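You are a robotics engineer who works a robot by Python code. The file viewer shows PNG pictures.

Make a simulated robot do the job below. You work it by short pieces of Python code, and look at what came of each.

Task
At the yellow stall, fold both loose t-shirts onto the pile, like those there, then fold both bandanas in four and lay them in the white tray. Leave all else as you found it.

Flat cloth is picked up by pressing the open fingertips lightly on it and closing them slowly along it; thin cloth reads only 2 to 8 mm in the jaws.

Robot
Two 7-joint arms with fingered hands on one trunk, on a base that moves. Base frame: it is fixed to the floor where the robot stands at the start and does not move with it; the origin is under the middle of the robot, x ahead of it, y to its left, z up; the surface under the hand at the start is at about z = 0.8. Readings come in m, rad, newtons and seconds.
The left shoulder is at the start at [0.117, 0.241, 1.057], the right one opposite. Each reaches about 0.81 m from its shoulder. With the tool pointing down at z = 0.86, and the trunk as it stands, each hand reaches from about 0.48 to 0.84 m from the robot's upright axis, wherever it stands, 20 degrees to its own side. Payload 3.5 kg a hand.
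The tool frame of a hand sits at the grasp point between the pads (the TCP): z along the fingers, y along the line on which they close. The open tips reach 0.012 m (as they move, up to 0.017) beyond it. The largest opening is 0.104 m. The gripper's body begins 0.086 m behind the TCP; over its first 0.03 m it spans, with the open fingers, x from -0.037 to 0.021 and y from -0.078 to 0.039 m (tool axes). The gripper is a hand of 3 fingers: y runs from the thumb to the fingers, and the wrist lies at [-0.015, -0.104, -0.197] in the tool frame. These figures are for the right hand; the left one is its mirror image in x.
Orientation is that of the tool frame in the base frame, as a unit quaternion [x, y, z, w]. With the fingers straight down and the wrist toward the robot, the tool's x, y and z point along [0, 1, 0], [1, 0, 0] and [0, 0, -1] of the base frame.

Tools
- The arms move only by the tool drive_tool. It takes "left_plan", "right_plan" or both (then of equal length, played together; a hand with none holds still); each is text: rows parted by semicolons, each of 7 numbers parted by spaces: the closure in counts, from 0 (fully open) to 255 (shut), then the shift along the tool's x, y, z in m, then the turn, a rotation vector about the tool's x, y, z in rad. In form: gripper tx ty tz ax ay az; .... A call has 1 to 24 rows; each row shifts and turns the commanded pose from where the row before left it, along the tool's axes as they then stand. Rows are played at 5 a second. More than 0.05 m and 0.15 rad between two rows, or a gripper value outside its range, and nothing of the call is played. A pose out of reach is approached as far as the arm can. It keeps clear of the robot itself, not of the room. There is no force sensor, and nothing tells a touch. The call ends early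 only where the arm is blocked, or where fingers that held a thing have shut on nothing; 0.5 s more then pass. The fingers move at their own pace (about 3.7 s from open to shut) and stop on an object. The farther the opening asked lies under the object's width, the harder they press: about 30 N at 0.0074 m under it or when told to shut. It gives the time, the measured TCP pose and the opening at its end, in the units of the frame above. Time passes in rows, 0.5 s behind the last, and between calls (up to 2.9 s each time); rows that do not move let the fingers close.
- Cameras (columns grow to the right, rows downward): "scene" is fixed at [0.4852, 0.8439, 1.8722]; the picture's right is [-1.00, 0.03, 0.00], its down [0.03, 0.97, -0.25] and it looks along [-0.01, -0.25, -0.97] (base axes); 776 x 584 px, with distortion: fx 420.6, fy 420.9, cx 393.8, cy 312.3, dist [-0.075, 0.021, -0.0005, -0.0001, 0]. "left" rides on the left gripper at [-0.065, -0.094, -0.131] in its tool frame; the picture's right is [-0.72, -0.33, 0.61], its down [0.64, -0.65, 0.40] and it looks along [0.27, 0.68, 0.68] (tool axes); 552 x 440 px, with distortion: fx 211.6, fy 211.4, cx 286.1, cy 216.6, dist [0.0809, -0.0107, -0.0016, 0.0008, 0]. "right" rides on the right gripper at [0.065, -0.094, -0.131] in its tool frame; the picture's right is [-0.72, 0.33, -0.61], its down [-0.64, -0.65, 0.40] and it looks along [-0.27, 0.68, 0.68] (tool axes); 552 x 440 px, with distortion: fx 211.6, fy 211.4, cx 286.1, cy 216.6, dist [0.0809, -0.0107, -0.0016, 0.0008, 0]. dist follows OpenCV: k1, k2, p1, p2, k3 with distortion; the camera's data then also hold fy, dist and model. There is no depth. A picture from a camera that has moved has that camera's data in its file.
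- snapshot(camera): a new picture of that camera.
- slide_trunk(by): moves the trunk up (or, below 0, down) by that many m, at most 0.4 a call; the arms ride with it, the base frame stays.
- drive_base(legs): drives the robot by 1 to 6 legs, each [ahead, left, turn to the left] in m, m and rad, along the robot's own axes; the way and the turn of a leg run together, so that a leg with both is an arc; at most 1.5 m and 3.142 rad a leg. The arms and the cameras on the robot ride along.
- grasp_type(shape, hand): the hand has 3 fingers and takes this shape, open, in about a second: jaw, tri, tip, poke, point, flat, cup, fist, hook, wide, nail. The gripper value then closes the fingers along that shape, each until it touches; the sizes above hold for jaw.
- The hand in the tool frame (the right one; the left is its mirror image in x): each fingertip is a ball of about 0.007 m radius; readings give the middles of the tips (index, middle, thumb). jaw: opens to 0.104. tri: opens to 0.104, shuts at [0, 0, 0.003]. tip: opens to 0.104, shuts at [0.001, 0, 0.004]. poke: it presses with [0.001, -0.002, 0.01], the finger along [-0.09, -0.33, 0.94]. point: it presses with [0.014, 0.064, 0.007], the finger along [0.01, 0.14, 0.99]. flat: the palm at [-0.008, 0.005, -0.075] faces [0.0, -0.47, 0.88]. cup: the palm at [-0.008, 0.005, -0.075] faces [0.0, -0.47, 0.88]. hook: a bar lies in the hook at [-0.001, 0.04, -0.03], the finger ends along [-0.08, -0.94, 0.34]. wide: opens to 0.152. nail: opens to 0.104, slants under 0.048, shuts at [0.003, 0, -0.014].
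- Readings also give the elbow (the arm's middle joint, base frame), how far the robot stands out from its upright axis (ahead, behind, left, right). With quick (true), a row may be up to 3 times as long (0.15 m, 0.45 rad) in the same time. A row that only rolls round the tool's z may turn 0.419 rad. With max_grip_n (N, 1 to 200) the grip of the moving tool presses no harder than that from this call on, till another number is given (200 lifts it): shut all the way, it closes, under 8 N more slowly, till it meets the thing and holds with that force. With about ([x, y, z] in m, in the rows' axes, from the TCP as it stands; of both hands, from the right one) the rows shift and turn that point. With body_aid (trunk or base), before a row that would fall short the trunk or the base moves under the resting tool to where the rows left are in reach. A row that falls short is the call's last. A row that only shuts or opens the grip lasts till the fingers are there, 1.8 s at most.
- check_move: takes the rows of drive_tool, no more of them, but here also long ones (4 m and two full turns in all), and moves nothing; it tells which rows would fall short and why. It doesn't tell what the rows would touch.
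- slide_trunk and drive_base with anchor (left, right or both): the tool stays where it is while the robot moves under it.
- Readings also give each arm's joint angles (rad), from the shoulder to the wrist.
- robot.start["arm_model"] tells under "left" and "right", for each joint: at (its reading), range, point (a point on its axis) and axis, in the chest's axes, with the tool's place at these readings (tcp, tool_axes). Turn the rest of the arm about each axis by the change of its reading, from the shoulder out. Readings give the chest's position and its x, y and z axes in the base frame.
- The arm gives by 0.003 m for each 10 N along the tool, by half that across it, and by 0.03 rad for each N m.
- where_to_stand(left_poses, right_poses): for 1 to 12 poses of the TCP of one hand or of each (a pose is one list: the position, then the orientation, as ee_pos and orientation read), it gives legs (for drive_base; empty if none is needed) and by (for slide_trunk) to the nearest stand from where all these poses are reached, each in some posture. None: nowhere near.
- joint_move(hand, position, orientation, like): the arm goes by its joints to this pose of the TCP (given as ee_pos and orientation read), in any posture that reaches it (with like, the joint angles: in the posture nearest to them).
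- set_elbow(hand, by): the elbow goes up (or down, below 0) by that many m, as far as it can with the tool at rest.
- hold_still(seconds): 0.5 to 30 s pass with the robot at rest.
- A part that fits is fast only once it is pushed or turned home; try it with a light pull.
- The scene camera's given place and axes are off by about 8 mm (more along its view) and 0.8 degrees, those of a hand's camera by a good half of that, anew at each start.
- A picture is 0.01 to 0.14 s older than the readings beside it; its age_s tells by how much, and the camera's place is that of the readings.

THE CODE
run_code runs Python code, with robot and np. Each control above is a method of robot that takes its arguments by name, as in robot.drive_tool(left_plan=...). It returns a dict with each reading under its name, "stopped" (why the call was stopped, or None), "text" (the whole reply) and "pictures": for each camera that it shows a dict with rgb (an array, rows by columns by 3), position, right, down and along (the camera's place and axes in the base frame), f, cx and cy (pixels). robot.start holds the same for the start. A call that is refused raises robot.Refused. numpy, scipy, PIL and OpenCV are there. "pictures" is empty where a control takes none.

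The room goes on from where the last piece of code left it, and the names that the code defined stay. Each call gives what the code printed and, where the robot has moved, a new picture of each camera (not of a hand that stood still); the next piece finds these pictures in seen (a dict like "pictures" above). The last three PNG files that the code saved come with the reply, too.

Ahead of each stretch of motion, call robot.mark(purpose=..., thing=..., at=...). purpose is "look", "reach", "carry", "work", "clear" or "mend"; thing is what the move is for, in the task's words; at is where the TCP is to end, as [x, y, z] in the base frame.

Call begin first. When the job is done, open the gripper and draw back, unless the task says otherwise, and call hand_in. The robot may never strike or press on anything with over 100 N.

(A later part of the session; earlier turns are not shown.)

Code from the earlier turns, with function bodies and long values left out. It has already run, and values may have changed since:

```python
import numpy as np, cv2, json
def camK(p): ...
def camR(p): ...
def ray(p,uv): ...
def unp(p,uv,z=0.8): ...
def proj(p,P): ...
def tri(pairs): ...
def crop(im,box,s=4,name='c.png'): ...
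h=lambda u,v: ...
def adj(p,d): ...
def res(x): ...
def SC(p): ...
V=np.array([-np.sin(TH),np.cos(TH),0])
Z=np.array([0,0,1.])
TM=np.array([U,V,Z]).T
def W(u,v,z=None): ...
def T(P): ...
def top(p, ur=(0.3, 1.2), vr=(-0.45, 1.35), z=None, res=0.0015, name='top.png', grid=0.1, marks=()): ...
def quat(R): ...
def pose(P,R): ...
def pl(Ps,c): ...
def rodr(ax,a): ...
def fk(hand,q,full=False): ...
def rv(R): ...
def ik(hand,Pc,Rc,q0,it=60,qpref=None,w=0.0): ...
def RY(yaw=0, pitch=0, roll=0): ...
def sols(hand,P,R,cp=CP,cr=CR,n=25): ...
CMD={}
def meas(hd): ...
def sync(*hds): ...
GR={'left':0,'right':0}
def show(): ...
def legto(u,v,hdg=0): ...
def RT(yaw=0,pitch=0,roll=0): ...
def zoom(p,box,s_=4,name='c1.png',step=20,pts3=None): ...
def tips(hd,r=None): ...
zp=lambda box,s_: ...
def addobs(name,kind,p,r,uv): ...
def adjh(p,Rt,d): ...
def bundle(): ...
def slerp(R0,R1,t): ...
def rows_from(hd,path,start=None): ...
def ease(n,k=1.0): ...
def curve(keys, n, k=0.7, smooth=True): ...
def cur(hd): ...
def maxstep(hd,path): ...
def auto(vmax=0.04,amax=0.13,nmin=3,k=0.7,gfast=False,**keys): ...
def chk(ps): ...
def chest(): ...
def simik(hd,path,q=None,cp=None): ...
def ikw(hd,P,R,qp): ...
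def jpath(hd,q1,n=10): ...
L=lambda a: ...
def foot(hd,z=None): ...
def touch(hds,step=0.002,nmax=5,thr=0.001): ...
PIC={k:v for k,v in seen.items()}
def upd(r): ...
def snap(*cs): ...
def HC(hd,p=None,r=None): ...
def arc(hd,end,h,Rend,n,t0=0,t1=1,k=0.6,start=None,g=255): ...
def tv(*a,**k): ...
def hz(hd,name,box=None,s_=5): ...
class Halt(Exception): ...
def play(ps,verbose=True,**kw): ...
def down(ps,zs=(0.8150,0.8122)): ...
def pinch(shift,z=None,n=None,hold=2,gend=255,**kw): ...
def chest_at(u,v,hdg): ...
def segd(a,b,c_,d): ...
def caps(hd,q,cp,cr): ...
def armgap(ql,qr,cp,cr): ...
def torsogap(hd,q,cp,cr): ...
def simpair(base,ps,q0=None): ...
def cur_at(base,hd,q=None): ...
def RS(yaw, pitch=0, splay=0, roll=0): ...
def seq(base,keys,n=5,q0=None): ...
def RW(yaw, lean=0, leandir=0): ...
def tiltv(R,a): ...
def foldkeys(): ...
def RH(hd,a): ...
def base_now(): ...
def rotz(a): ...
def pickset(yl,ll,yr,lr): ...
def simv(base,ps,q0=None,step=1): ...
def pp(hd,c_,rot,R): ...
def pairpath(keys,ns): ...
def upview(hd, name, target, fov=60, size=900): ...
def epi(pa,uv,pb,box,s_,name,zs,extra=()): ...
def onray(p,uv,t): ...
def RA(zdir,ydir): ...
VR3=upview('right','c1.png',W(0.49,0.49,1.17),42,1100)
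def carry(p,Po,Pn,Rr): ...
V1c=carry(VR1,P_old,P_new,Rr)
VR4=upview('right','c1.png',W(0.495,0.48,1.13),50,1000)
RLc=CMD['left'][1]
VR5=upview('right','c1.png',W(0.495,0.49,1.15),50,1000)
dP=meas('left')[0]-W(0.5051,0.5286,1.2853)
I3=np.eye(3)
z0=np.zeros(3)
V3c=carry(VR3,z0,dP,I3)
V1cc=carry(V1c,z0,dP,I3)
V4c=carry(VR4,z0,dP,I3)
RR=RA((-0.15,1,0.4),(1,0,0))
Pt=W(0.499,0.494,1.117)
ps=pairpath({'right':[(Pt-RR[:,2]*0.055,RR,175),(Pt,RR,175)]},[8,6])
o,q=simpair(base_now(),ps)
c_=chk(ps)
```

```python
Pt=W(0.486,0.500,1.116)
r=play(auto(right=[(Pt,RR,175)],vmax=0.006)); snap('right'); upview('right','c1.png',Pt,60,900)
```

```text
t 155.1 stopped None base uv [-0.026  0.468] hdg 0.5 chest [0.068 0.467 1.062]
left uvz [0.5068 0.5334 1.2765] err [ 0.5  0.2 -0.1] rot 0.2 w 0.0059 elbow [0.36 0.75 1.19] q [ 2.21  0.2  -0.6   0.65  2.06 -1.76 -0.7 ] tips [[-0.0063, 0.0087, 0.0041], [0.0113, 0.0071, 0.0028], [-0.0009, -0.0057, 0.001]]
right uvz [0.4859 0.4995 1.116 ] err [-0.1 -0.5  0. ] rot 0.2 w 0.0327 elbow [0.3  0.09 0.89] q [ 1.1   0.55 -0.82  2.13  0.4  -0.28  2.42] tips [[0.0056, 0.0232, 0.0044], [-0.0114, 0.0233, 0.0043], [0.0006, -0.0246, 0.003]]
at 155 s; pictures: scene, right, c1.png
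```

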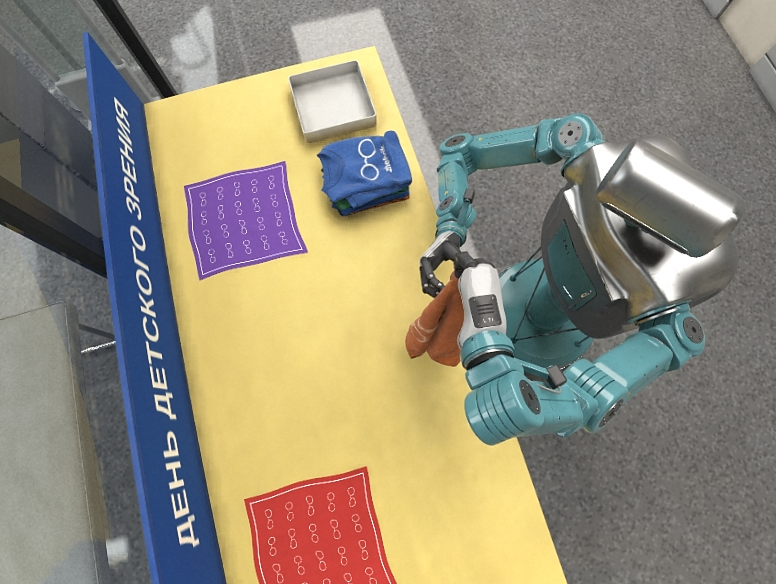

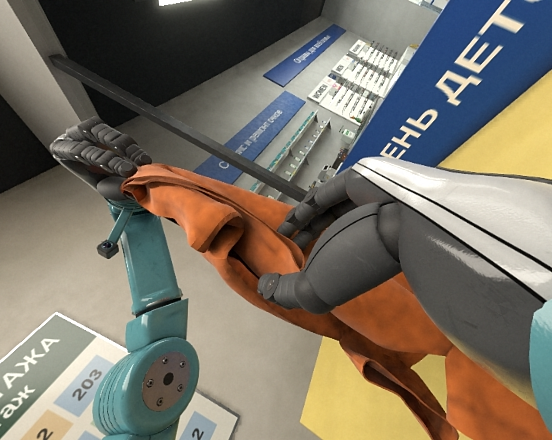

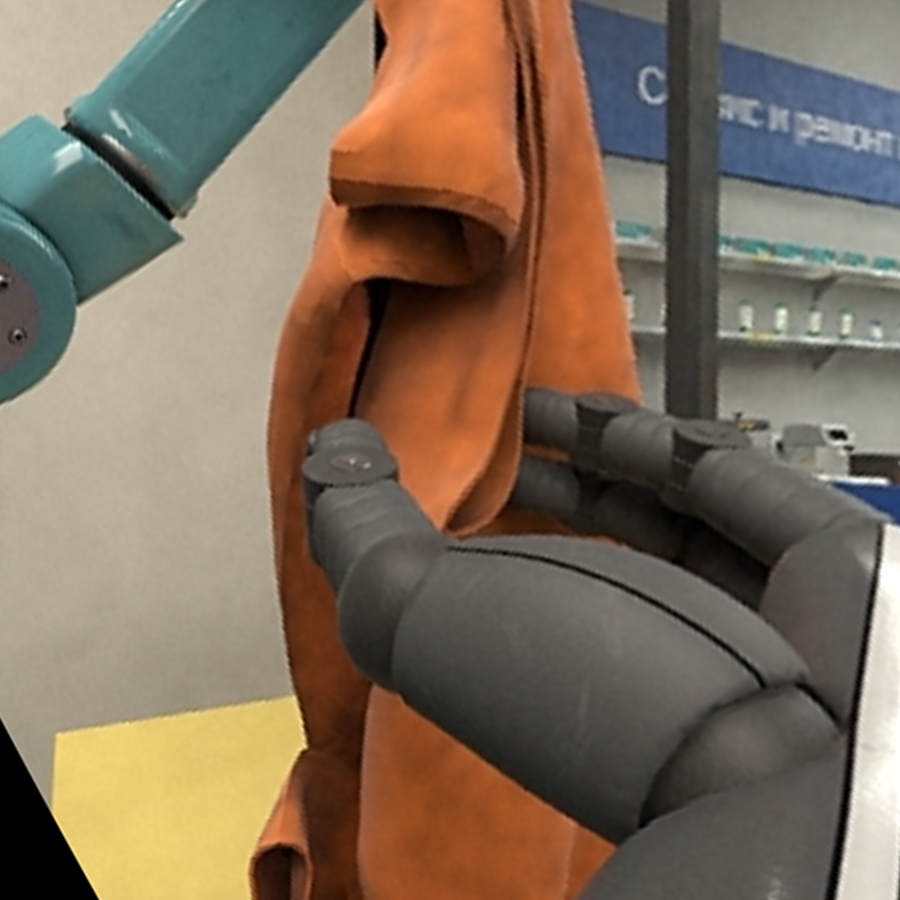

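```python
P,R=CMD['right']; n=8
p=[(P+R[:,2]*0.009*min(1,i/3)+R[:,1]*0.003*i/n,R,175+80*i/n) for i in range(1,n+1)]
r=play({'right':p+[p[-1]]*2},max_grip_n=15); snap('right'); upview('right','c1.png',Pt,60,900)
```

```text
t 160.0 stopped None base uv [-0.026  0.468] hdg 0.5 chest [0.068 0.467 1.062]
left uvz [0.5068 0.5334 1.2765] err [ 0.5  0.2 -0.1] rot 0.2 w 0.0059 elbow [0.36 0.75 1.19] q [ 2.21  0.2  -0.6   0.65  2.06 -1.76 -0.7 ] tips [[-0.0063, 0.0087, 0.0041], [0.0113, 0.0071, 0.0028], [-0.0009, -0.0057, 0.001]]
right uvz [0.4875 0.5087 1.1192] err [-0.3  0.1 -0.3] rot 0.2 w 0.0051 elbow [0.31 0.1  0.89] q [ 1.12  0.51 -0.82  2.11  0.4  -0.3   2.41] tips [[0.0058, 0.0071, 0.0042], [-0.0104, 0.0054, 0.0022], [0.0013, -0.0057, 0.0003]]
at 160 s; pictures: scene, right, c1.png
```

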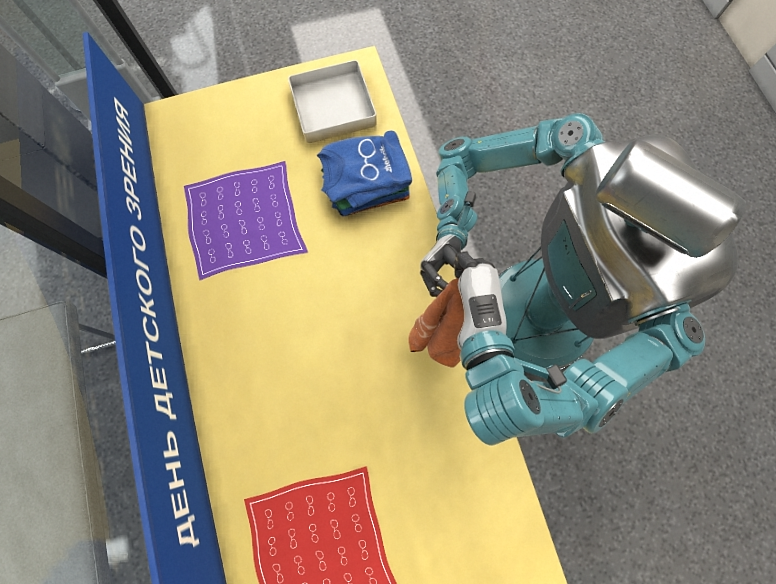

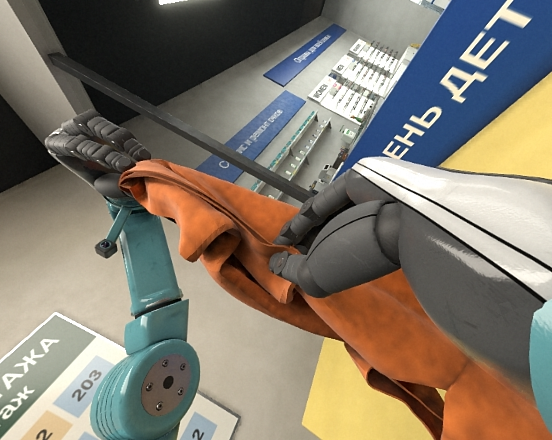

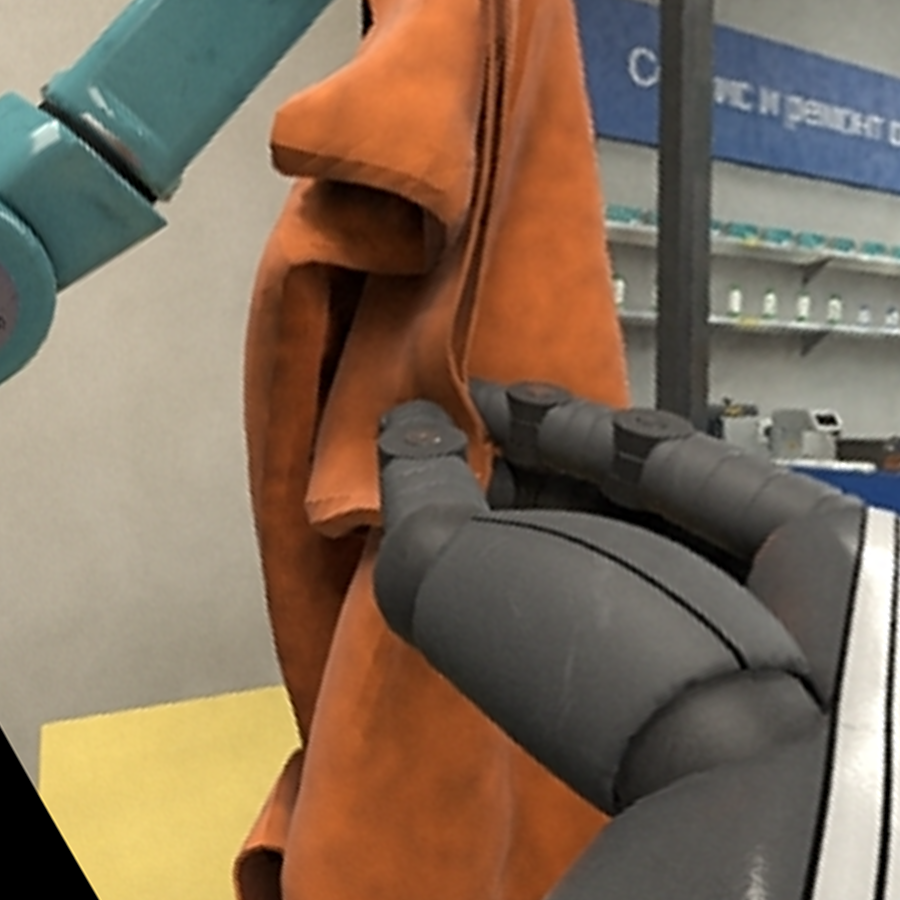

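```python
robot.mark(purpose='work',thing='orange t-shirt, spread by its hem corners',at=L(W(0.52,0.45,1.34)))
keys={'left':[(W(0.507,0.535,1.27),RLc,255),(W(0.51,0.535,1.245),RLc,255),(W(0.51,0.52,1.215),RLc,255)],
      'right':[(W(0.495,0.43,1.17),RA((-0.05,1,0.1),(1,0,0)),255),(W(0.51,0.395,1.28),RA((0.1,1,-0.35),(1,0,0)),255),(W(0.52,0.45,1.34),RA((0.25,1,-0.75),(1,0,0)),255)]}
ps=pairpath(keys,[7,6,6])
print([round(float(np.linalg.norm(a[0]-b[0])),3) for a,b in zip(ps['left'],ps['right'])])
o,q=simpair(base_now(),ps); c_=chk(ps);print(o,c_)
if 'short' not in c_ and o['gap']>0.015:
    r=play(ps); snap('left','right','scene')
    upview('right','c1.png',W(0.51,0.52,1.12),75); upview('left','c2.png',W(0.51,0.48,1.12),90)
```

```text
[0.16, 0.159, 0.157, 0.155, 0.152, 0.148, 0.145, 0.141, 0.136, 0.133, 0.135, 0.139, 0.144, 0.147, 0.148, 0.147, 0.146, 0.144, 0.144]
{'eL': 0.0001, 'eR': 0.0, 'gap': 0.06, 'low': 0.052, 'mar': 0.25, 'tg': 0.166, 'dq': 0.18} every row is in reach
t 164.6 stopped None base uv [-0.026  0.468] hdg 0.5 chest [0.069 0.467 1.06 ]
left uvz [0.5103 0.5206 1.2158] err [0.3 0.6 0.8] rot 0.2 w 0.0059 elbow [0.38 0.77 1.12] q [ 1.99  0.27 -0.58  0.98  2.04 -1.66 -0.63] tips [[-0.0063, 0.0087, 0.0041], [0.0113, 0.0071, 0.0028], [-0.0009, -0.0057, 0.001]]
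right uvz [0.5203 0.4505 1.339 ] err [ 0.3  0.5 -1. ] rot 0.3 w 0.003 elbow [0.3  0.11 1.24] q [ 2.55  0.48 -1.23  1.41  1.58 -1.25  1.59] tips [[0.0049, 0.0064, 0.0048], [-0.01, 0.005, 0.0029], [0.0003, -0.0056, 0.0003]]
at 165 s; pictures: scene, right, left, c1.png, c2.png
```

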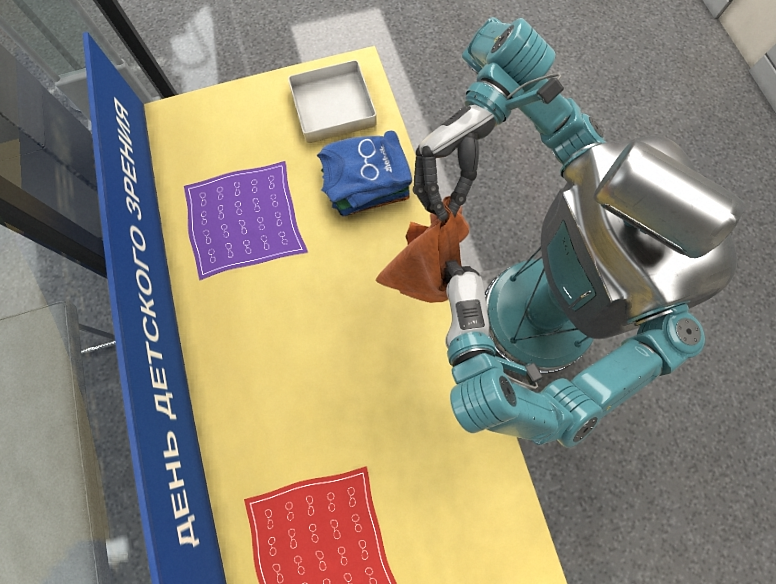

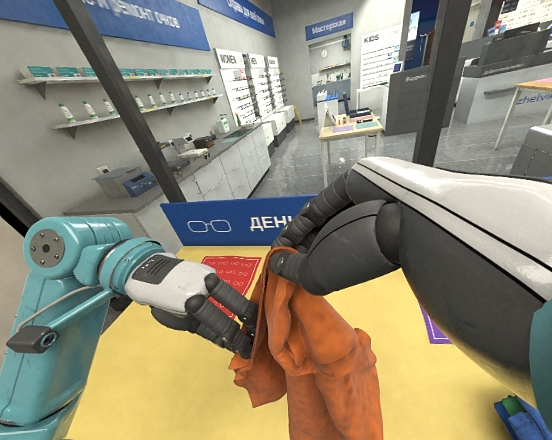

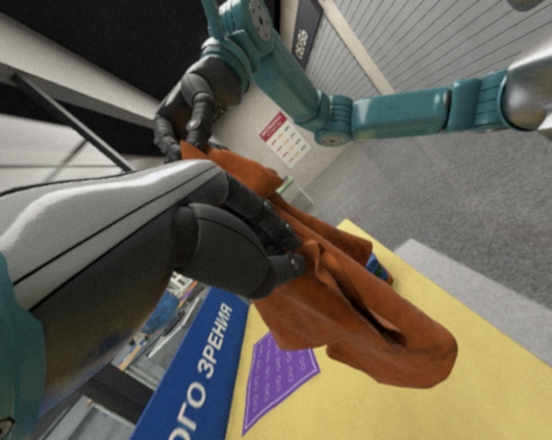

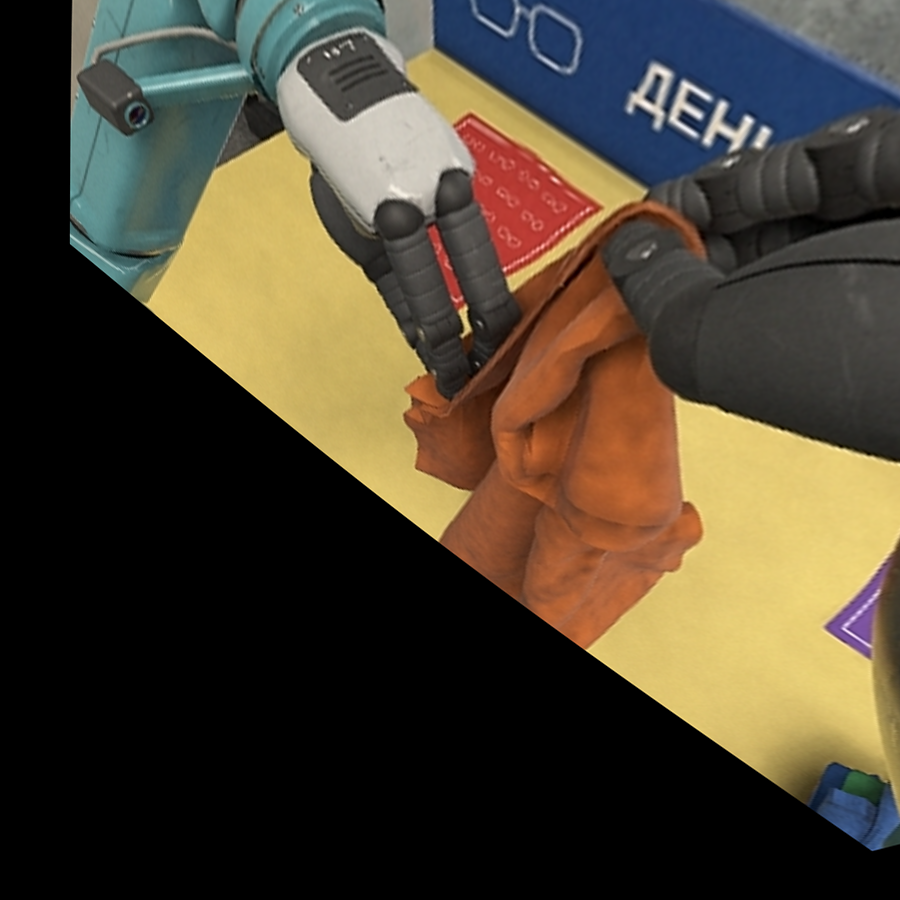

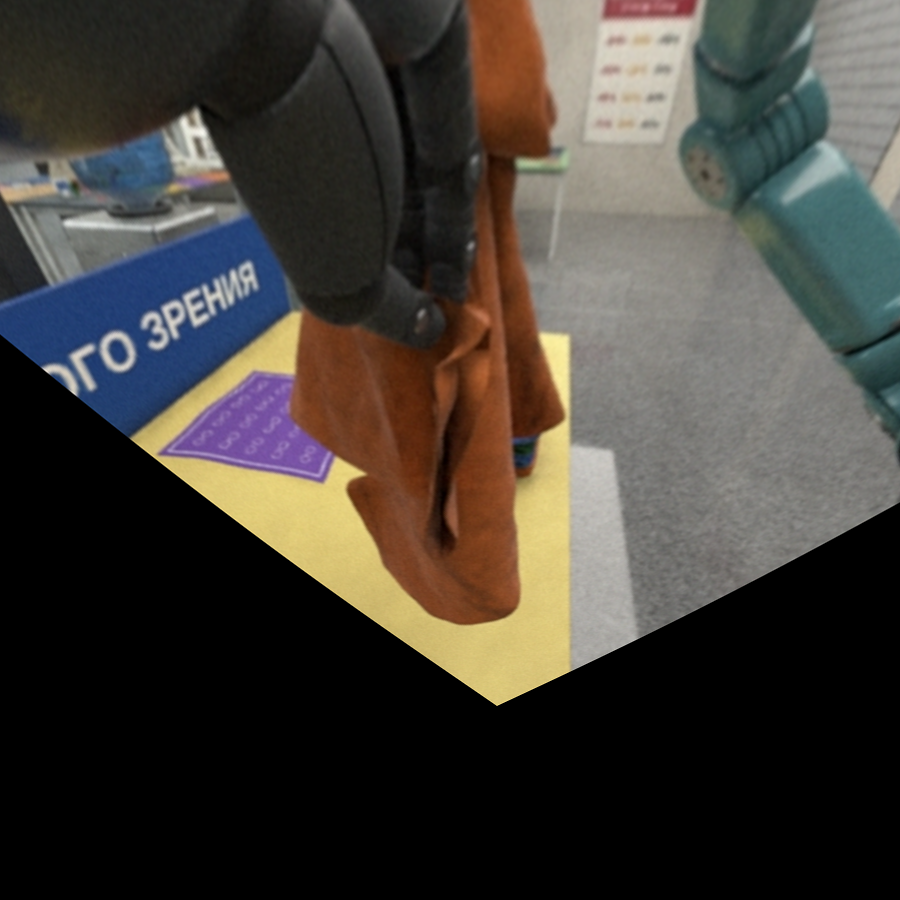

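```python
robot.mark(purpose='reach',thing='orange t-shirt, other hem corner',at=L(W(0.52,0.50,1.04)))
P,R=CMD['left']
RLa=RA((0.1,-1,-0.1),(1,0,0))
p=[(P-0.004*i*Z-0.003*i*V,R,255-24*i) for i in range(1,5)]
p+=curve([p[-1],(W(0.50,0.58,1.19),slerp(R,RLa,0.25),140),(W(0.50,0.65,1.07),RLa,140)],17,k=0.7)
ps={'left':p}
o,q=simpair(base_now(),ps); c_=chk(ps);print(o,c_,maxstep('left',p))
if 'short' not in c_ and o['gap']>0.015 and maxstep('left',p)[1]<0.15:
    r=play(ps); r=upd(robot.hold_still(seconds=1.0)); snap('left','right','scene')
    VL=upview('left','c1.png',W(0.52,0.46,1.08),85,1000); zoom(SC(PIC['scene']),(350,170,510,350),6,'c2.png')
```

```text
{'eL': 0.0002, 'eR': 0.0, 'gap': 0.059, 'low': 0.115, 'mar': 0.31, 'tg': 0.2, 'dq': 0.13} every row is in reach (np.float64(0.01740692195423124), np.float64(0.15429757516622553))
at 165 s; pictures: scene
```

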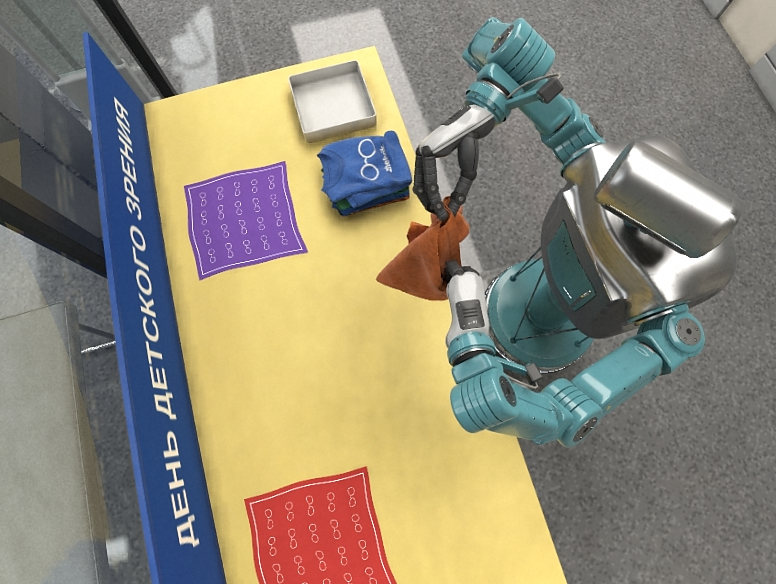

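```python
p=[(P-0.004*i*Z-0.003*i*V,R,255-24*i) for i in range(1,5)]
p+=curve([p[-1],(W(0.50,0.58,1.19),slerp(R,RLa,0.25),140),(W(0.50,0.65,1.07),RLa,140)],20,k=0.6)
ps={'left':p}
o,q=simpair(base_now(),ps); c_=chk(ps);print(o,c_,maxstep('left',p))
if 'short' not in c_ and o['gap']>0.015 and maxstep('left',p)[1]<0.15:
    r=play(ps); r=upd(robot.hold_still(seconds=1.0)); snap('left','right','scene')
    VL=upview('left','c1.png',W(0.52,0.46,1.08),85,1000); zoom(SC(PIC['scene']),(350,170,510,350),6,'c2.png')
```

```text
{'eL': 0.0002, 'eR': 0.0, 'gap': 0.059, 'low': 0.115, 'mar': 0.31, 'tg': 0.2, 'dq': 0.11} every row is in reach (np.float64(0.014338183937703683), np.float64(0.1255815691355885))
t 172.5 stopped None base uv [-0.026  0.468] hdg 0.5 chest [0.069 0.467 1.062]
left uvz [0.4994 0.6506 1.0705] err [-0.6  0.6  0.5] rot 0.3 w 0.0456 elbow [0.16 1.   1.01] q [ 0.98  1.34 -0.54  2.19  1.78 -0.34  1.25] tips [[-0.0058, 0.0306, 0.004], [0.0111, 0.0304, 0.0041], [0.0, -0.031, 0.002]]
right uvz [0.5197 0.4501 1.3397] err [-0.3  0.1 -0.3] rot 0.3 w 0.0029 elbow [0.3  0.11 1.24] q [ 2.54  0.49 -1.23  1.41  1.58 -1.25  1.59] tips [[0.0049, 0.0064, 0.0048], [-0.01, 0.005, 0.0029], [0.0003, -0.0056, 0.0003]]
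at 173 s; pictures: scene, left, c1.png, c2.png
```

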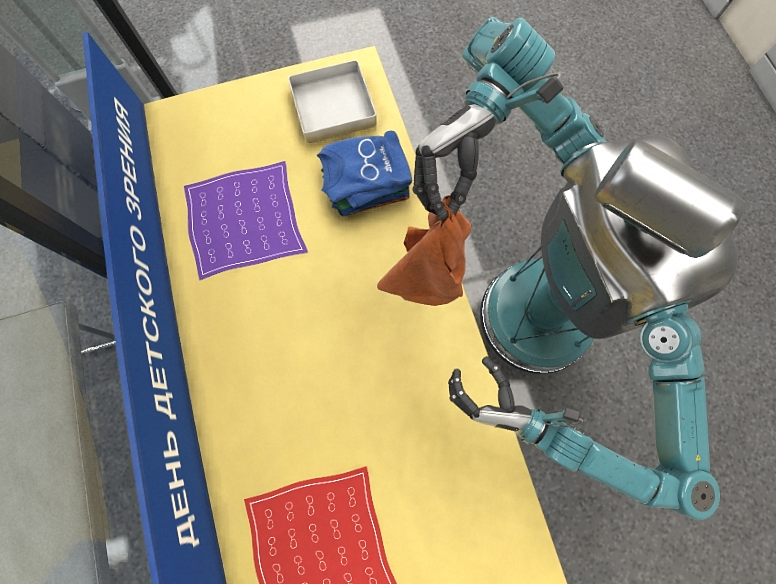

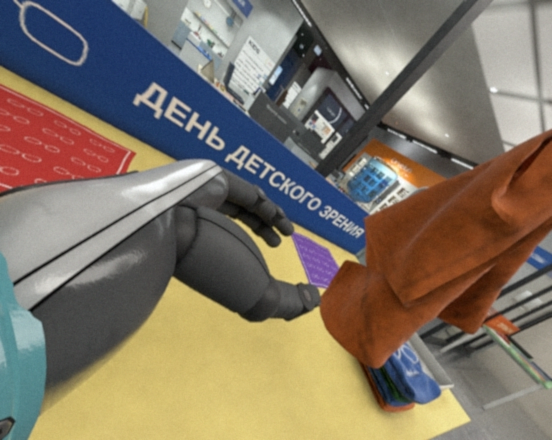

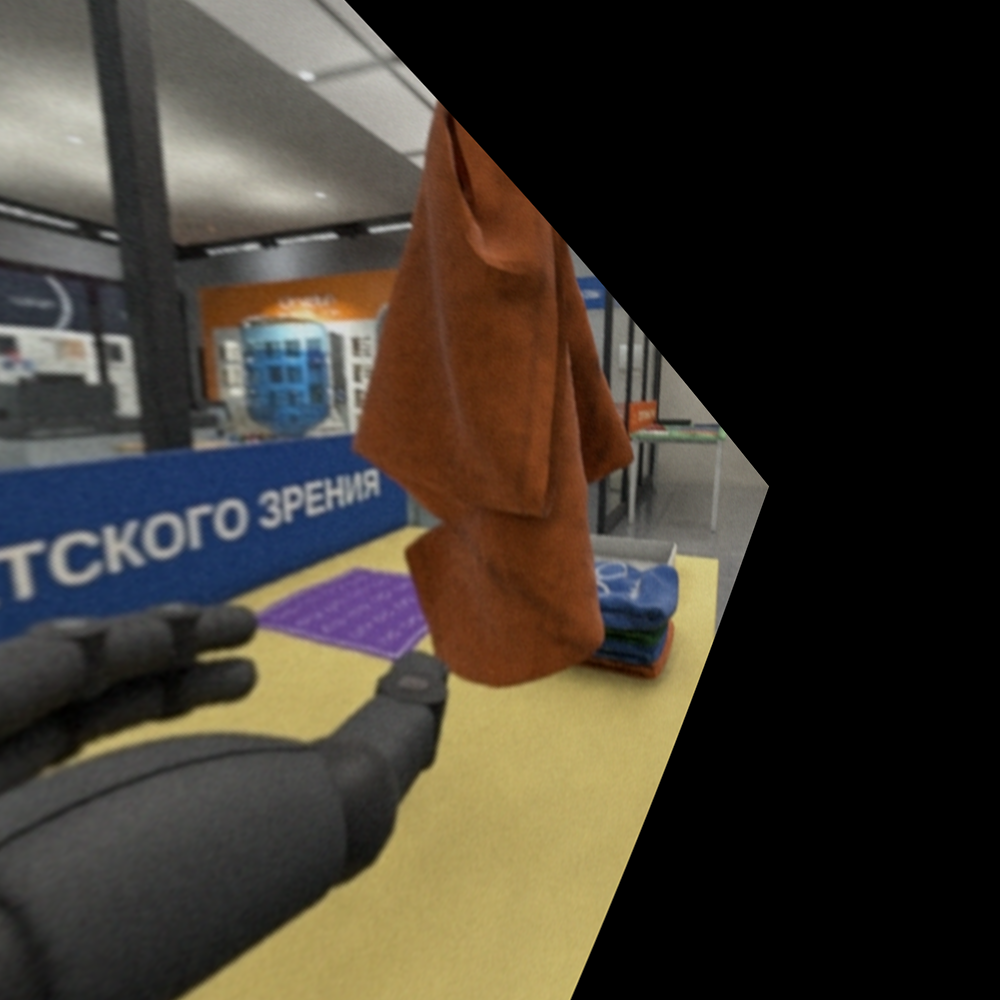

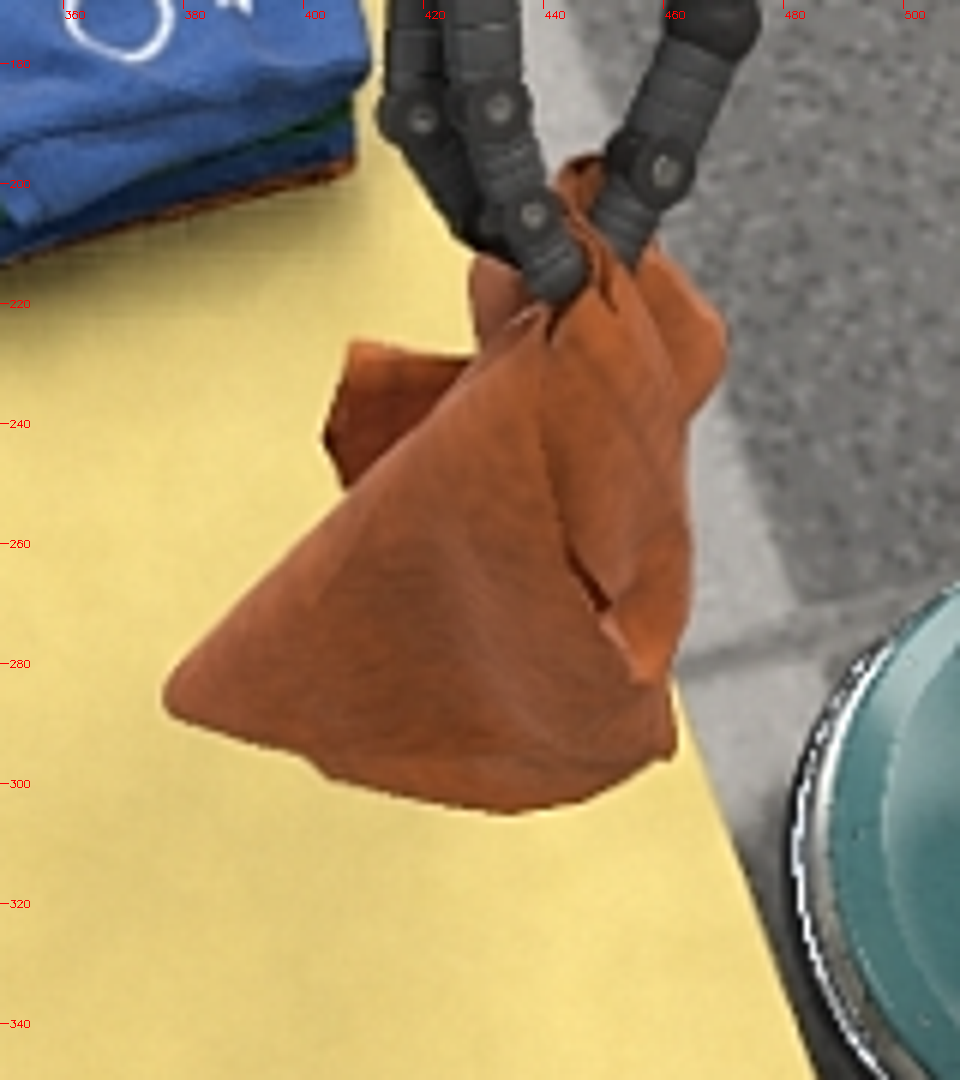

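```python
sO=SC(PIC['scene']); c=zp((350,170),6)
for n_,pa,pb in(('A',(547,516),c(675,757)),('nose',(356,450),c(165,705)),('bump',(550,280),c(655,682)),('mid',(445,518),c(430,762))):
    X,e=tri([(VL,pa),(sO,pb)]);print(n_,T(X).round(3),np.round(e,4),np.linalg.norm(X-meas('right')[0]).round(3))
epi(VL,[(547,516),(445,518),(556,400),(603,640),(500,687)],sO,(370,230,480,320),10,'c1.png',np.arange(0.22,0.44,0.01))
VL2=upview('left','c2.png',W(0.50,0.48,1.06),45,900)
```

```text
A [0.472 0.513 1.085] [0.0005 0.0005] 0.266
nose [0.628 0.455 1.106] [0.0004 0.0004] 0.258
bump [0.485 0.512 1.192] [0.0117 0.0117] 0.164
mid [0.546 0.487 1.071] [0.0018 0.0018] 0.272
at 173 s; pictures: c1.png, c2.png
```

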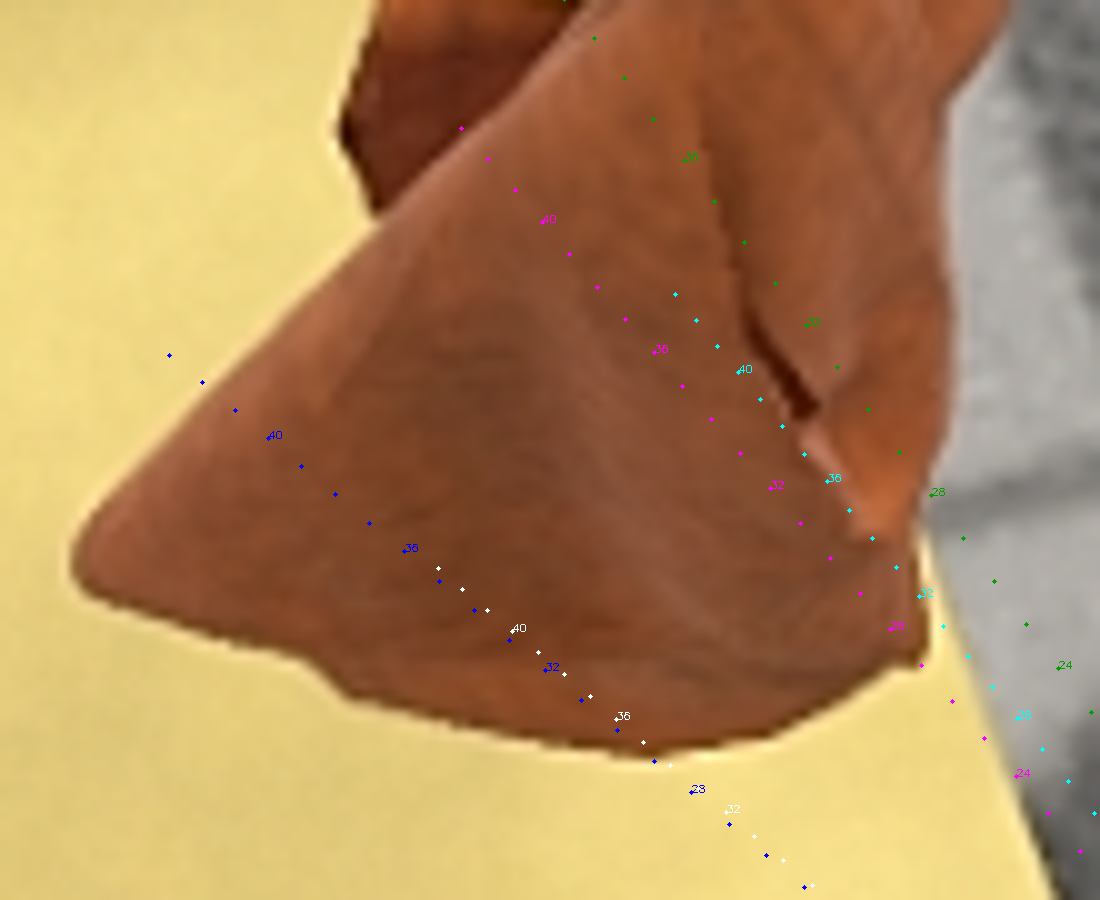

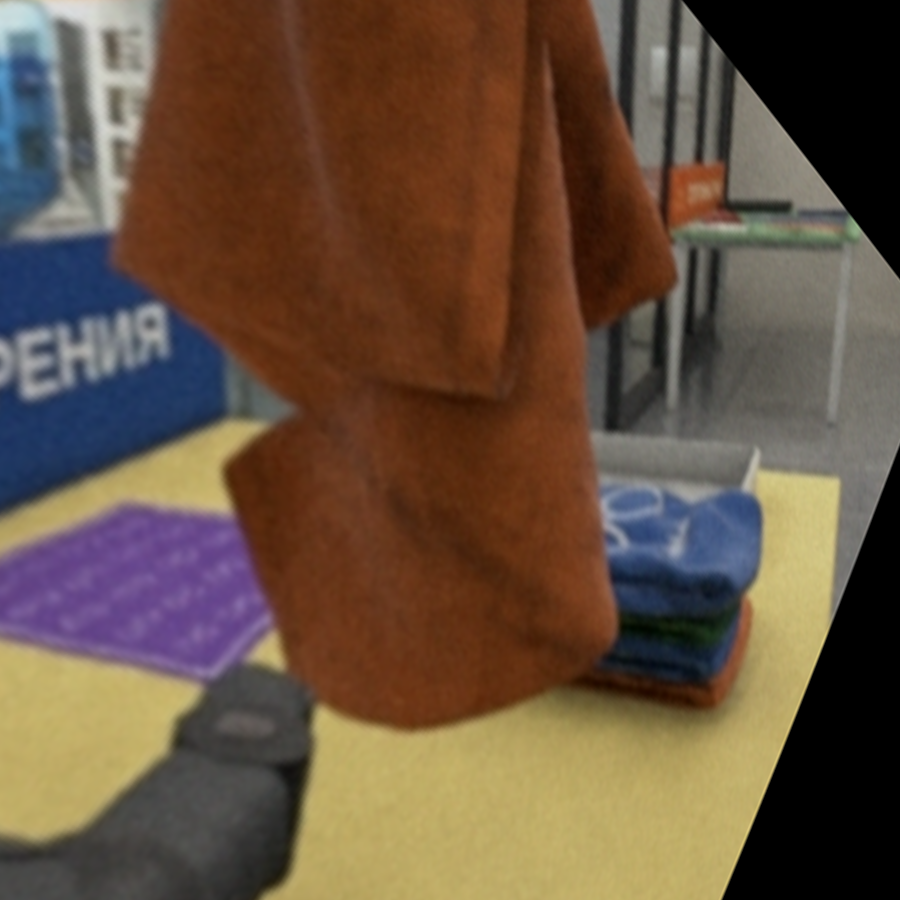

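```python
A_=W(0.472,0.513,1.085); Pr,Rr_=CMD['right']; rot=-40
Prn=W(0.55,0.45,1.34); An=Prn+rotz(rot)@(A_-meas('right')[0]); print(T(An).round(3))
az=np.radians(-62); RLa=RA((np.cos(az),np.sin(az),0.2),(-np.sin(az),np.cos(az),0))
Pg=An+0.020*TM@np.array([np.cos(az),np.sin(az),0])+0.02*Z+0.009*RLa[:,1]
ps=auto(left=[(Pg-RLa[:,2]*0.075,RLa,165)],right=[(Prn,rotz(rot)@Rr_,255)],vmax=0.02,amax=0.08)
o,q=simpair(base_now(),ps); c_=chk(ps);print(o,c_,len(ps['left']),q)
if 'short' not in c_ and o['gap']>0.015:
    r=play(ps); r=upd(robot.hold_still(seconds=1.0)); snap('left','right','scene')
    VL=upview('left','c1.png',An,60,1000); zoom(SC(PIC['scene']),(370,220,500,350),8,'c2.png',pts3=[An])
```

```text
[0.554 0.529 1.085]
{'eL': 0.0002, 'eR': 0.0003, 'gap': 0.226, 'low': -0.004, 'mar': 0.12, 'tg': 0.147, 'dq': 0.25} every row is in reach 13 {'left': array([ 0.79703826,  0.5974122 , -0.40386823,  2.39324079,  0.18955122,
       -0.85528628,  2.31616927]), 'right': array([ 2.76598058,  0.21517888, -1.49051413,  1.31438501,  1.30225816,
       -1.61031387,  2.18839036])}
t 176.6 stopped None base uv [-0.026  0.468] hdg 0.5 chest [0.069 0.467 1.062]
left uvz [0.5363 0.5804 1.0909] err [-0.4  0.3  0.3] rot 0.2 w 0.0369 elbow [0.24 0.88 0.85] q [ 0.82  0.62 -0.42  2.38  0.18 -0.84  2.35] tips [[-0.0064, 0.0259, 0.004], [0.0106, 0.025, 0.004], [0.0002, -0.0262, 0.0029]]
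right uvz [0.5502 0.4497 1.3401] err [ 0.2 -0.3  0.1] rot 0.2 w 0.003 elbow [0.27 0.19 1.3 ] q [ 2.76  0.21 -1.49  1.29  1.3  -1.6   2.18] tips [[0.0049, 0.0064, 0.0048], [-0.01, 0.005, 0.0029], [0.0003, -0.0056, 0.0003]]
at 178 s; pictures: scene, right, left, c1.png, c2.png
```

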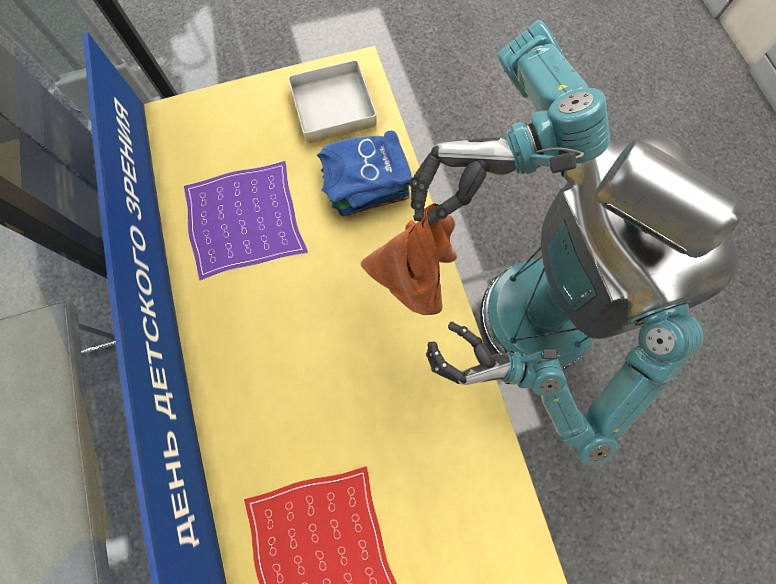

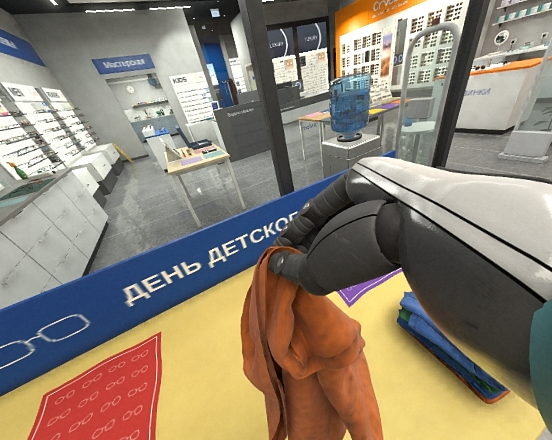

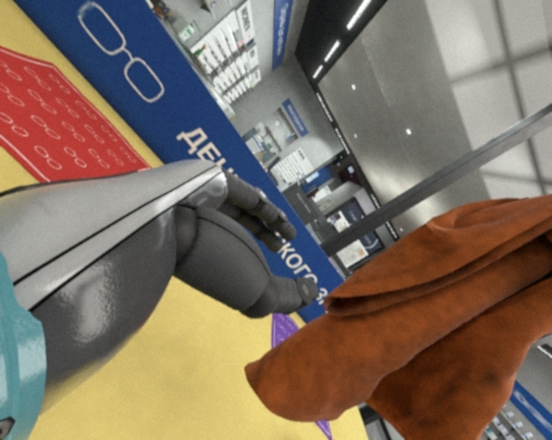

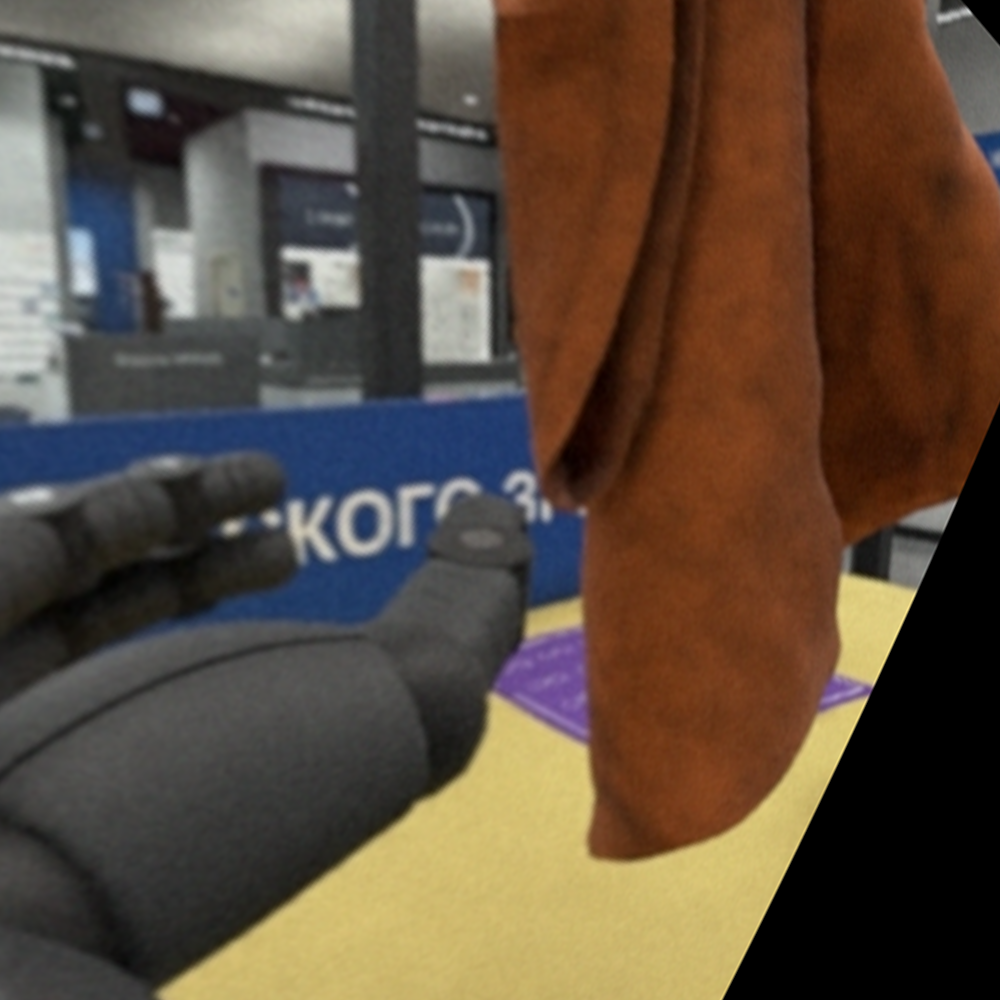

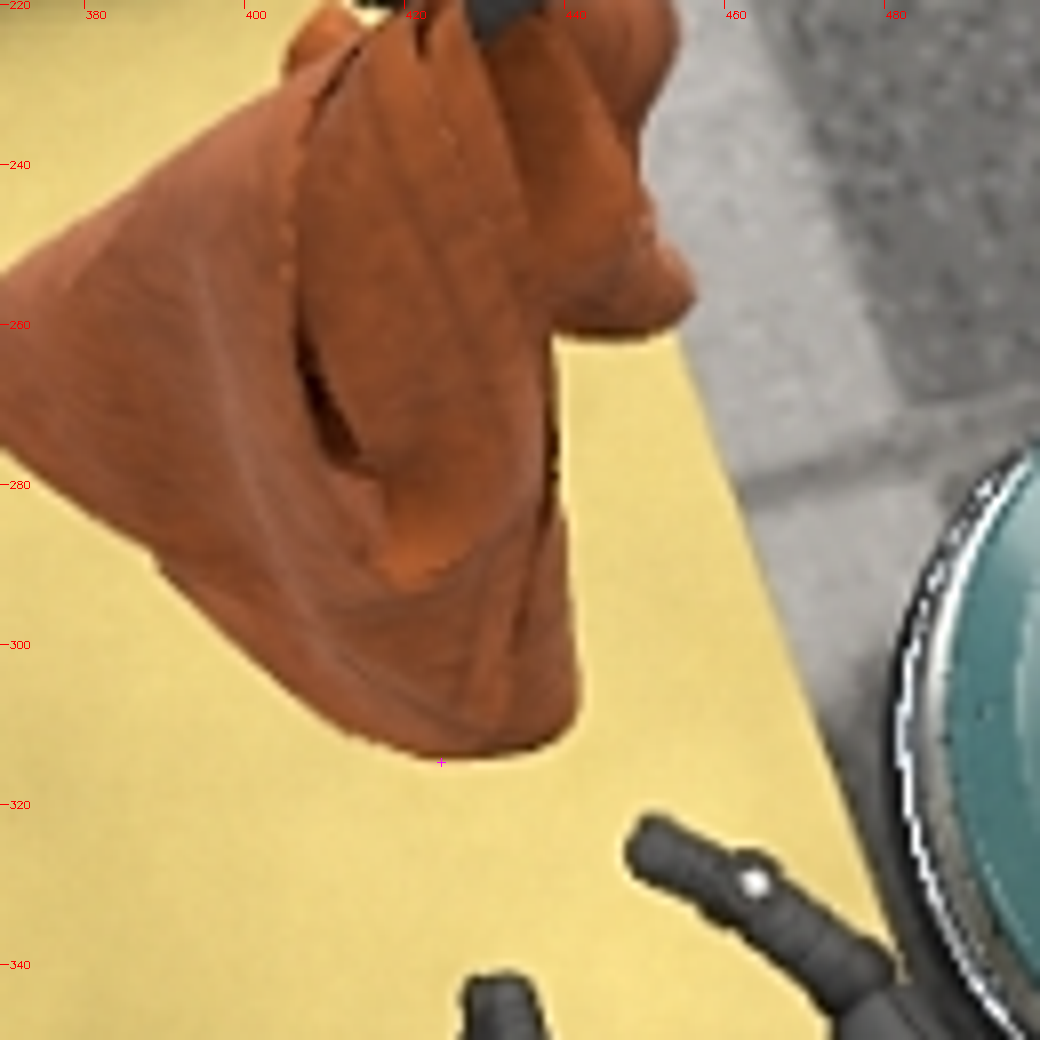

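```python
sO=SC(PIC['scene']); c=zp((370,220),8)
for n_,pa,pb in(('A',(560,497),c(490,735)),('edge',(655,200),c(530,590)),('edge2',(622,310),c(517,650))):
    X,e=tri([(VL,pa),(sO,pb)]);print(n_,T(X).round(3),np.round(e,4))
print(T(VL['position']))
epi(VL,[(560,497),(640,400),(625,305),(690,200),(820,400),(835,650)],sO,(400,270,460,330),16,'c1.png',np.arange(0.18,0.36,0.01))
```

```text
A [0.539 0.524 1.087] [0.0021 0.0021]
edge [0.53  0.509 1.154] [0.0045 0.0045]
edge2 [0.533 0.515 1.13 ] [0.0043 0.0043]
[0.3877195  0.66070124 1.12653409]
at 178 s; pictures: c1.png
```

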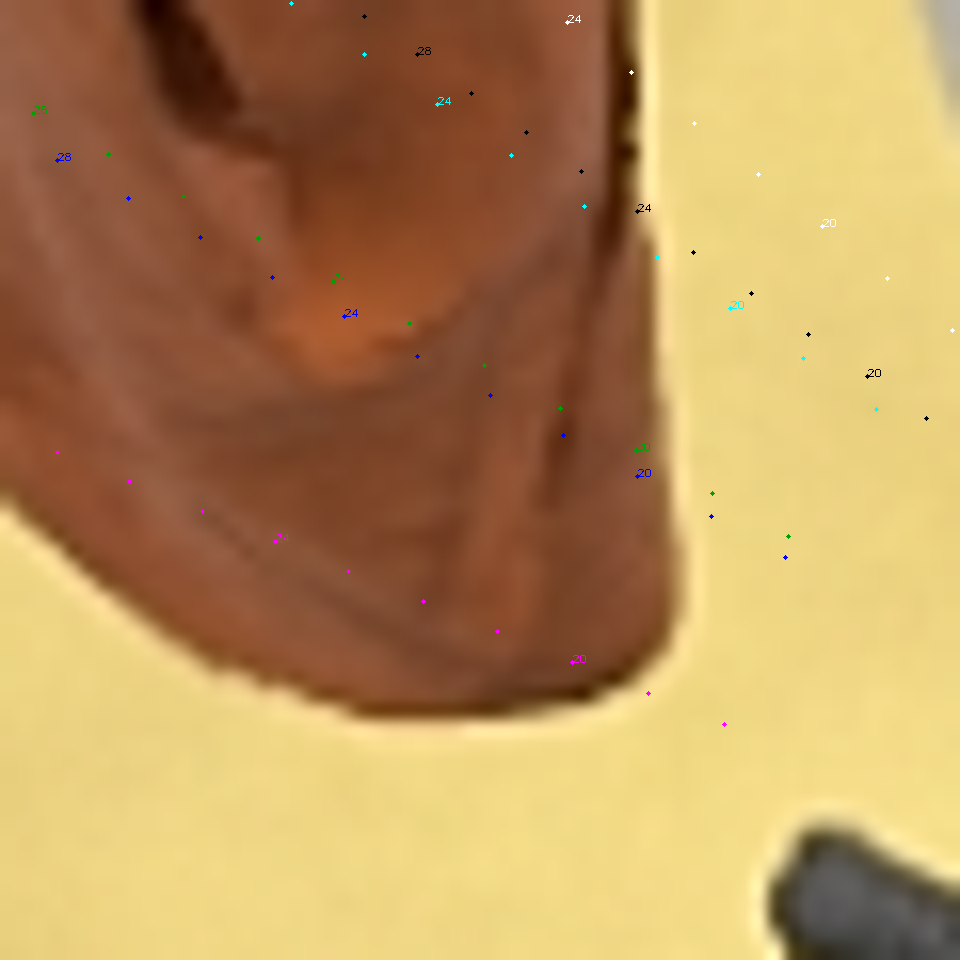

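```python
az=np.radians(-47); RLa=RA((np.cos(az),np.sin(az),0.15),(-np.sin(az),np.cos(az),0))
Pg=W(0.556,0.505,1.108)
ps=pairpath({'left':[(Pg-RLa[:,2]*0.055,RLa,165),(Pg,RLa,165)]},[5,6])
o,q=simpair(base_now(),ps); c_=chk(ps);print(o,c_,simik('left',ps['left'])[-1])
if 'short' not in c_:
    r=play(ps); snap('left','scene'); upview('left','c1.png',Pg,60,900); zoom(SC(PIC['scene']),(380,250,490,360),9,'c2.png')
```

```text
{'eL': 0.0023, 'eR': 0.0, 'gap': 0.183, 'low': -0.016, 'mar': 0.02, 'tg': 0.083, 'dq': 0.13} every row is in reach (array([ 1.01451514,  0.1971807 , -0.69789637,  2.28564673, -0.31330185,
       -1.31188579,  2.31026356]), np.float64(0.0001660543020322442), array([0.30399446, 0.75034727, 0.85043   ]))
t 180.3 stopped None base uv [-0.026  0.468] hdg 0.5 chest [0.068 0.467 1.062]
left uvz [0.5554 0.5054 1.1082] err [-0.6  0.4  0.2] rot 0.4 w 0.0369 elbow [0.31 0.76 0.86] q [ 1.03  0.22 -0.72  2.29 -0.32 -1.32  2.35] tips [[-0.0064, 0.0259, 0.004], [0.0106, 0.025, 0.004], [0.0002, -0.0262, 0.0029]]
right uvz [0.5499 0.4499 1.3404] err [-0.1 -0.1  0.4] rot 0.1 w 0.003 elbow [0.27 0.19 1.3 ] q [ 2.76  0.21 -1.49  1.3   1.3  -1.6   2.18] tips [[0.0049, 0.0064, 0.0048], [-0.01, 0.005, 0.0029], [0.0003, -0.0056, 0.0003]]
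at 181 s; pictures: scene, left, c1.png, c2.png
```

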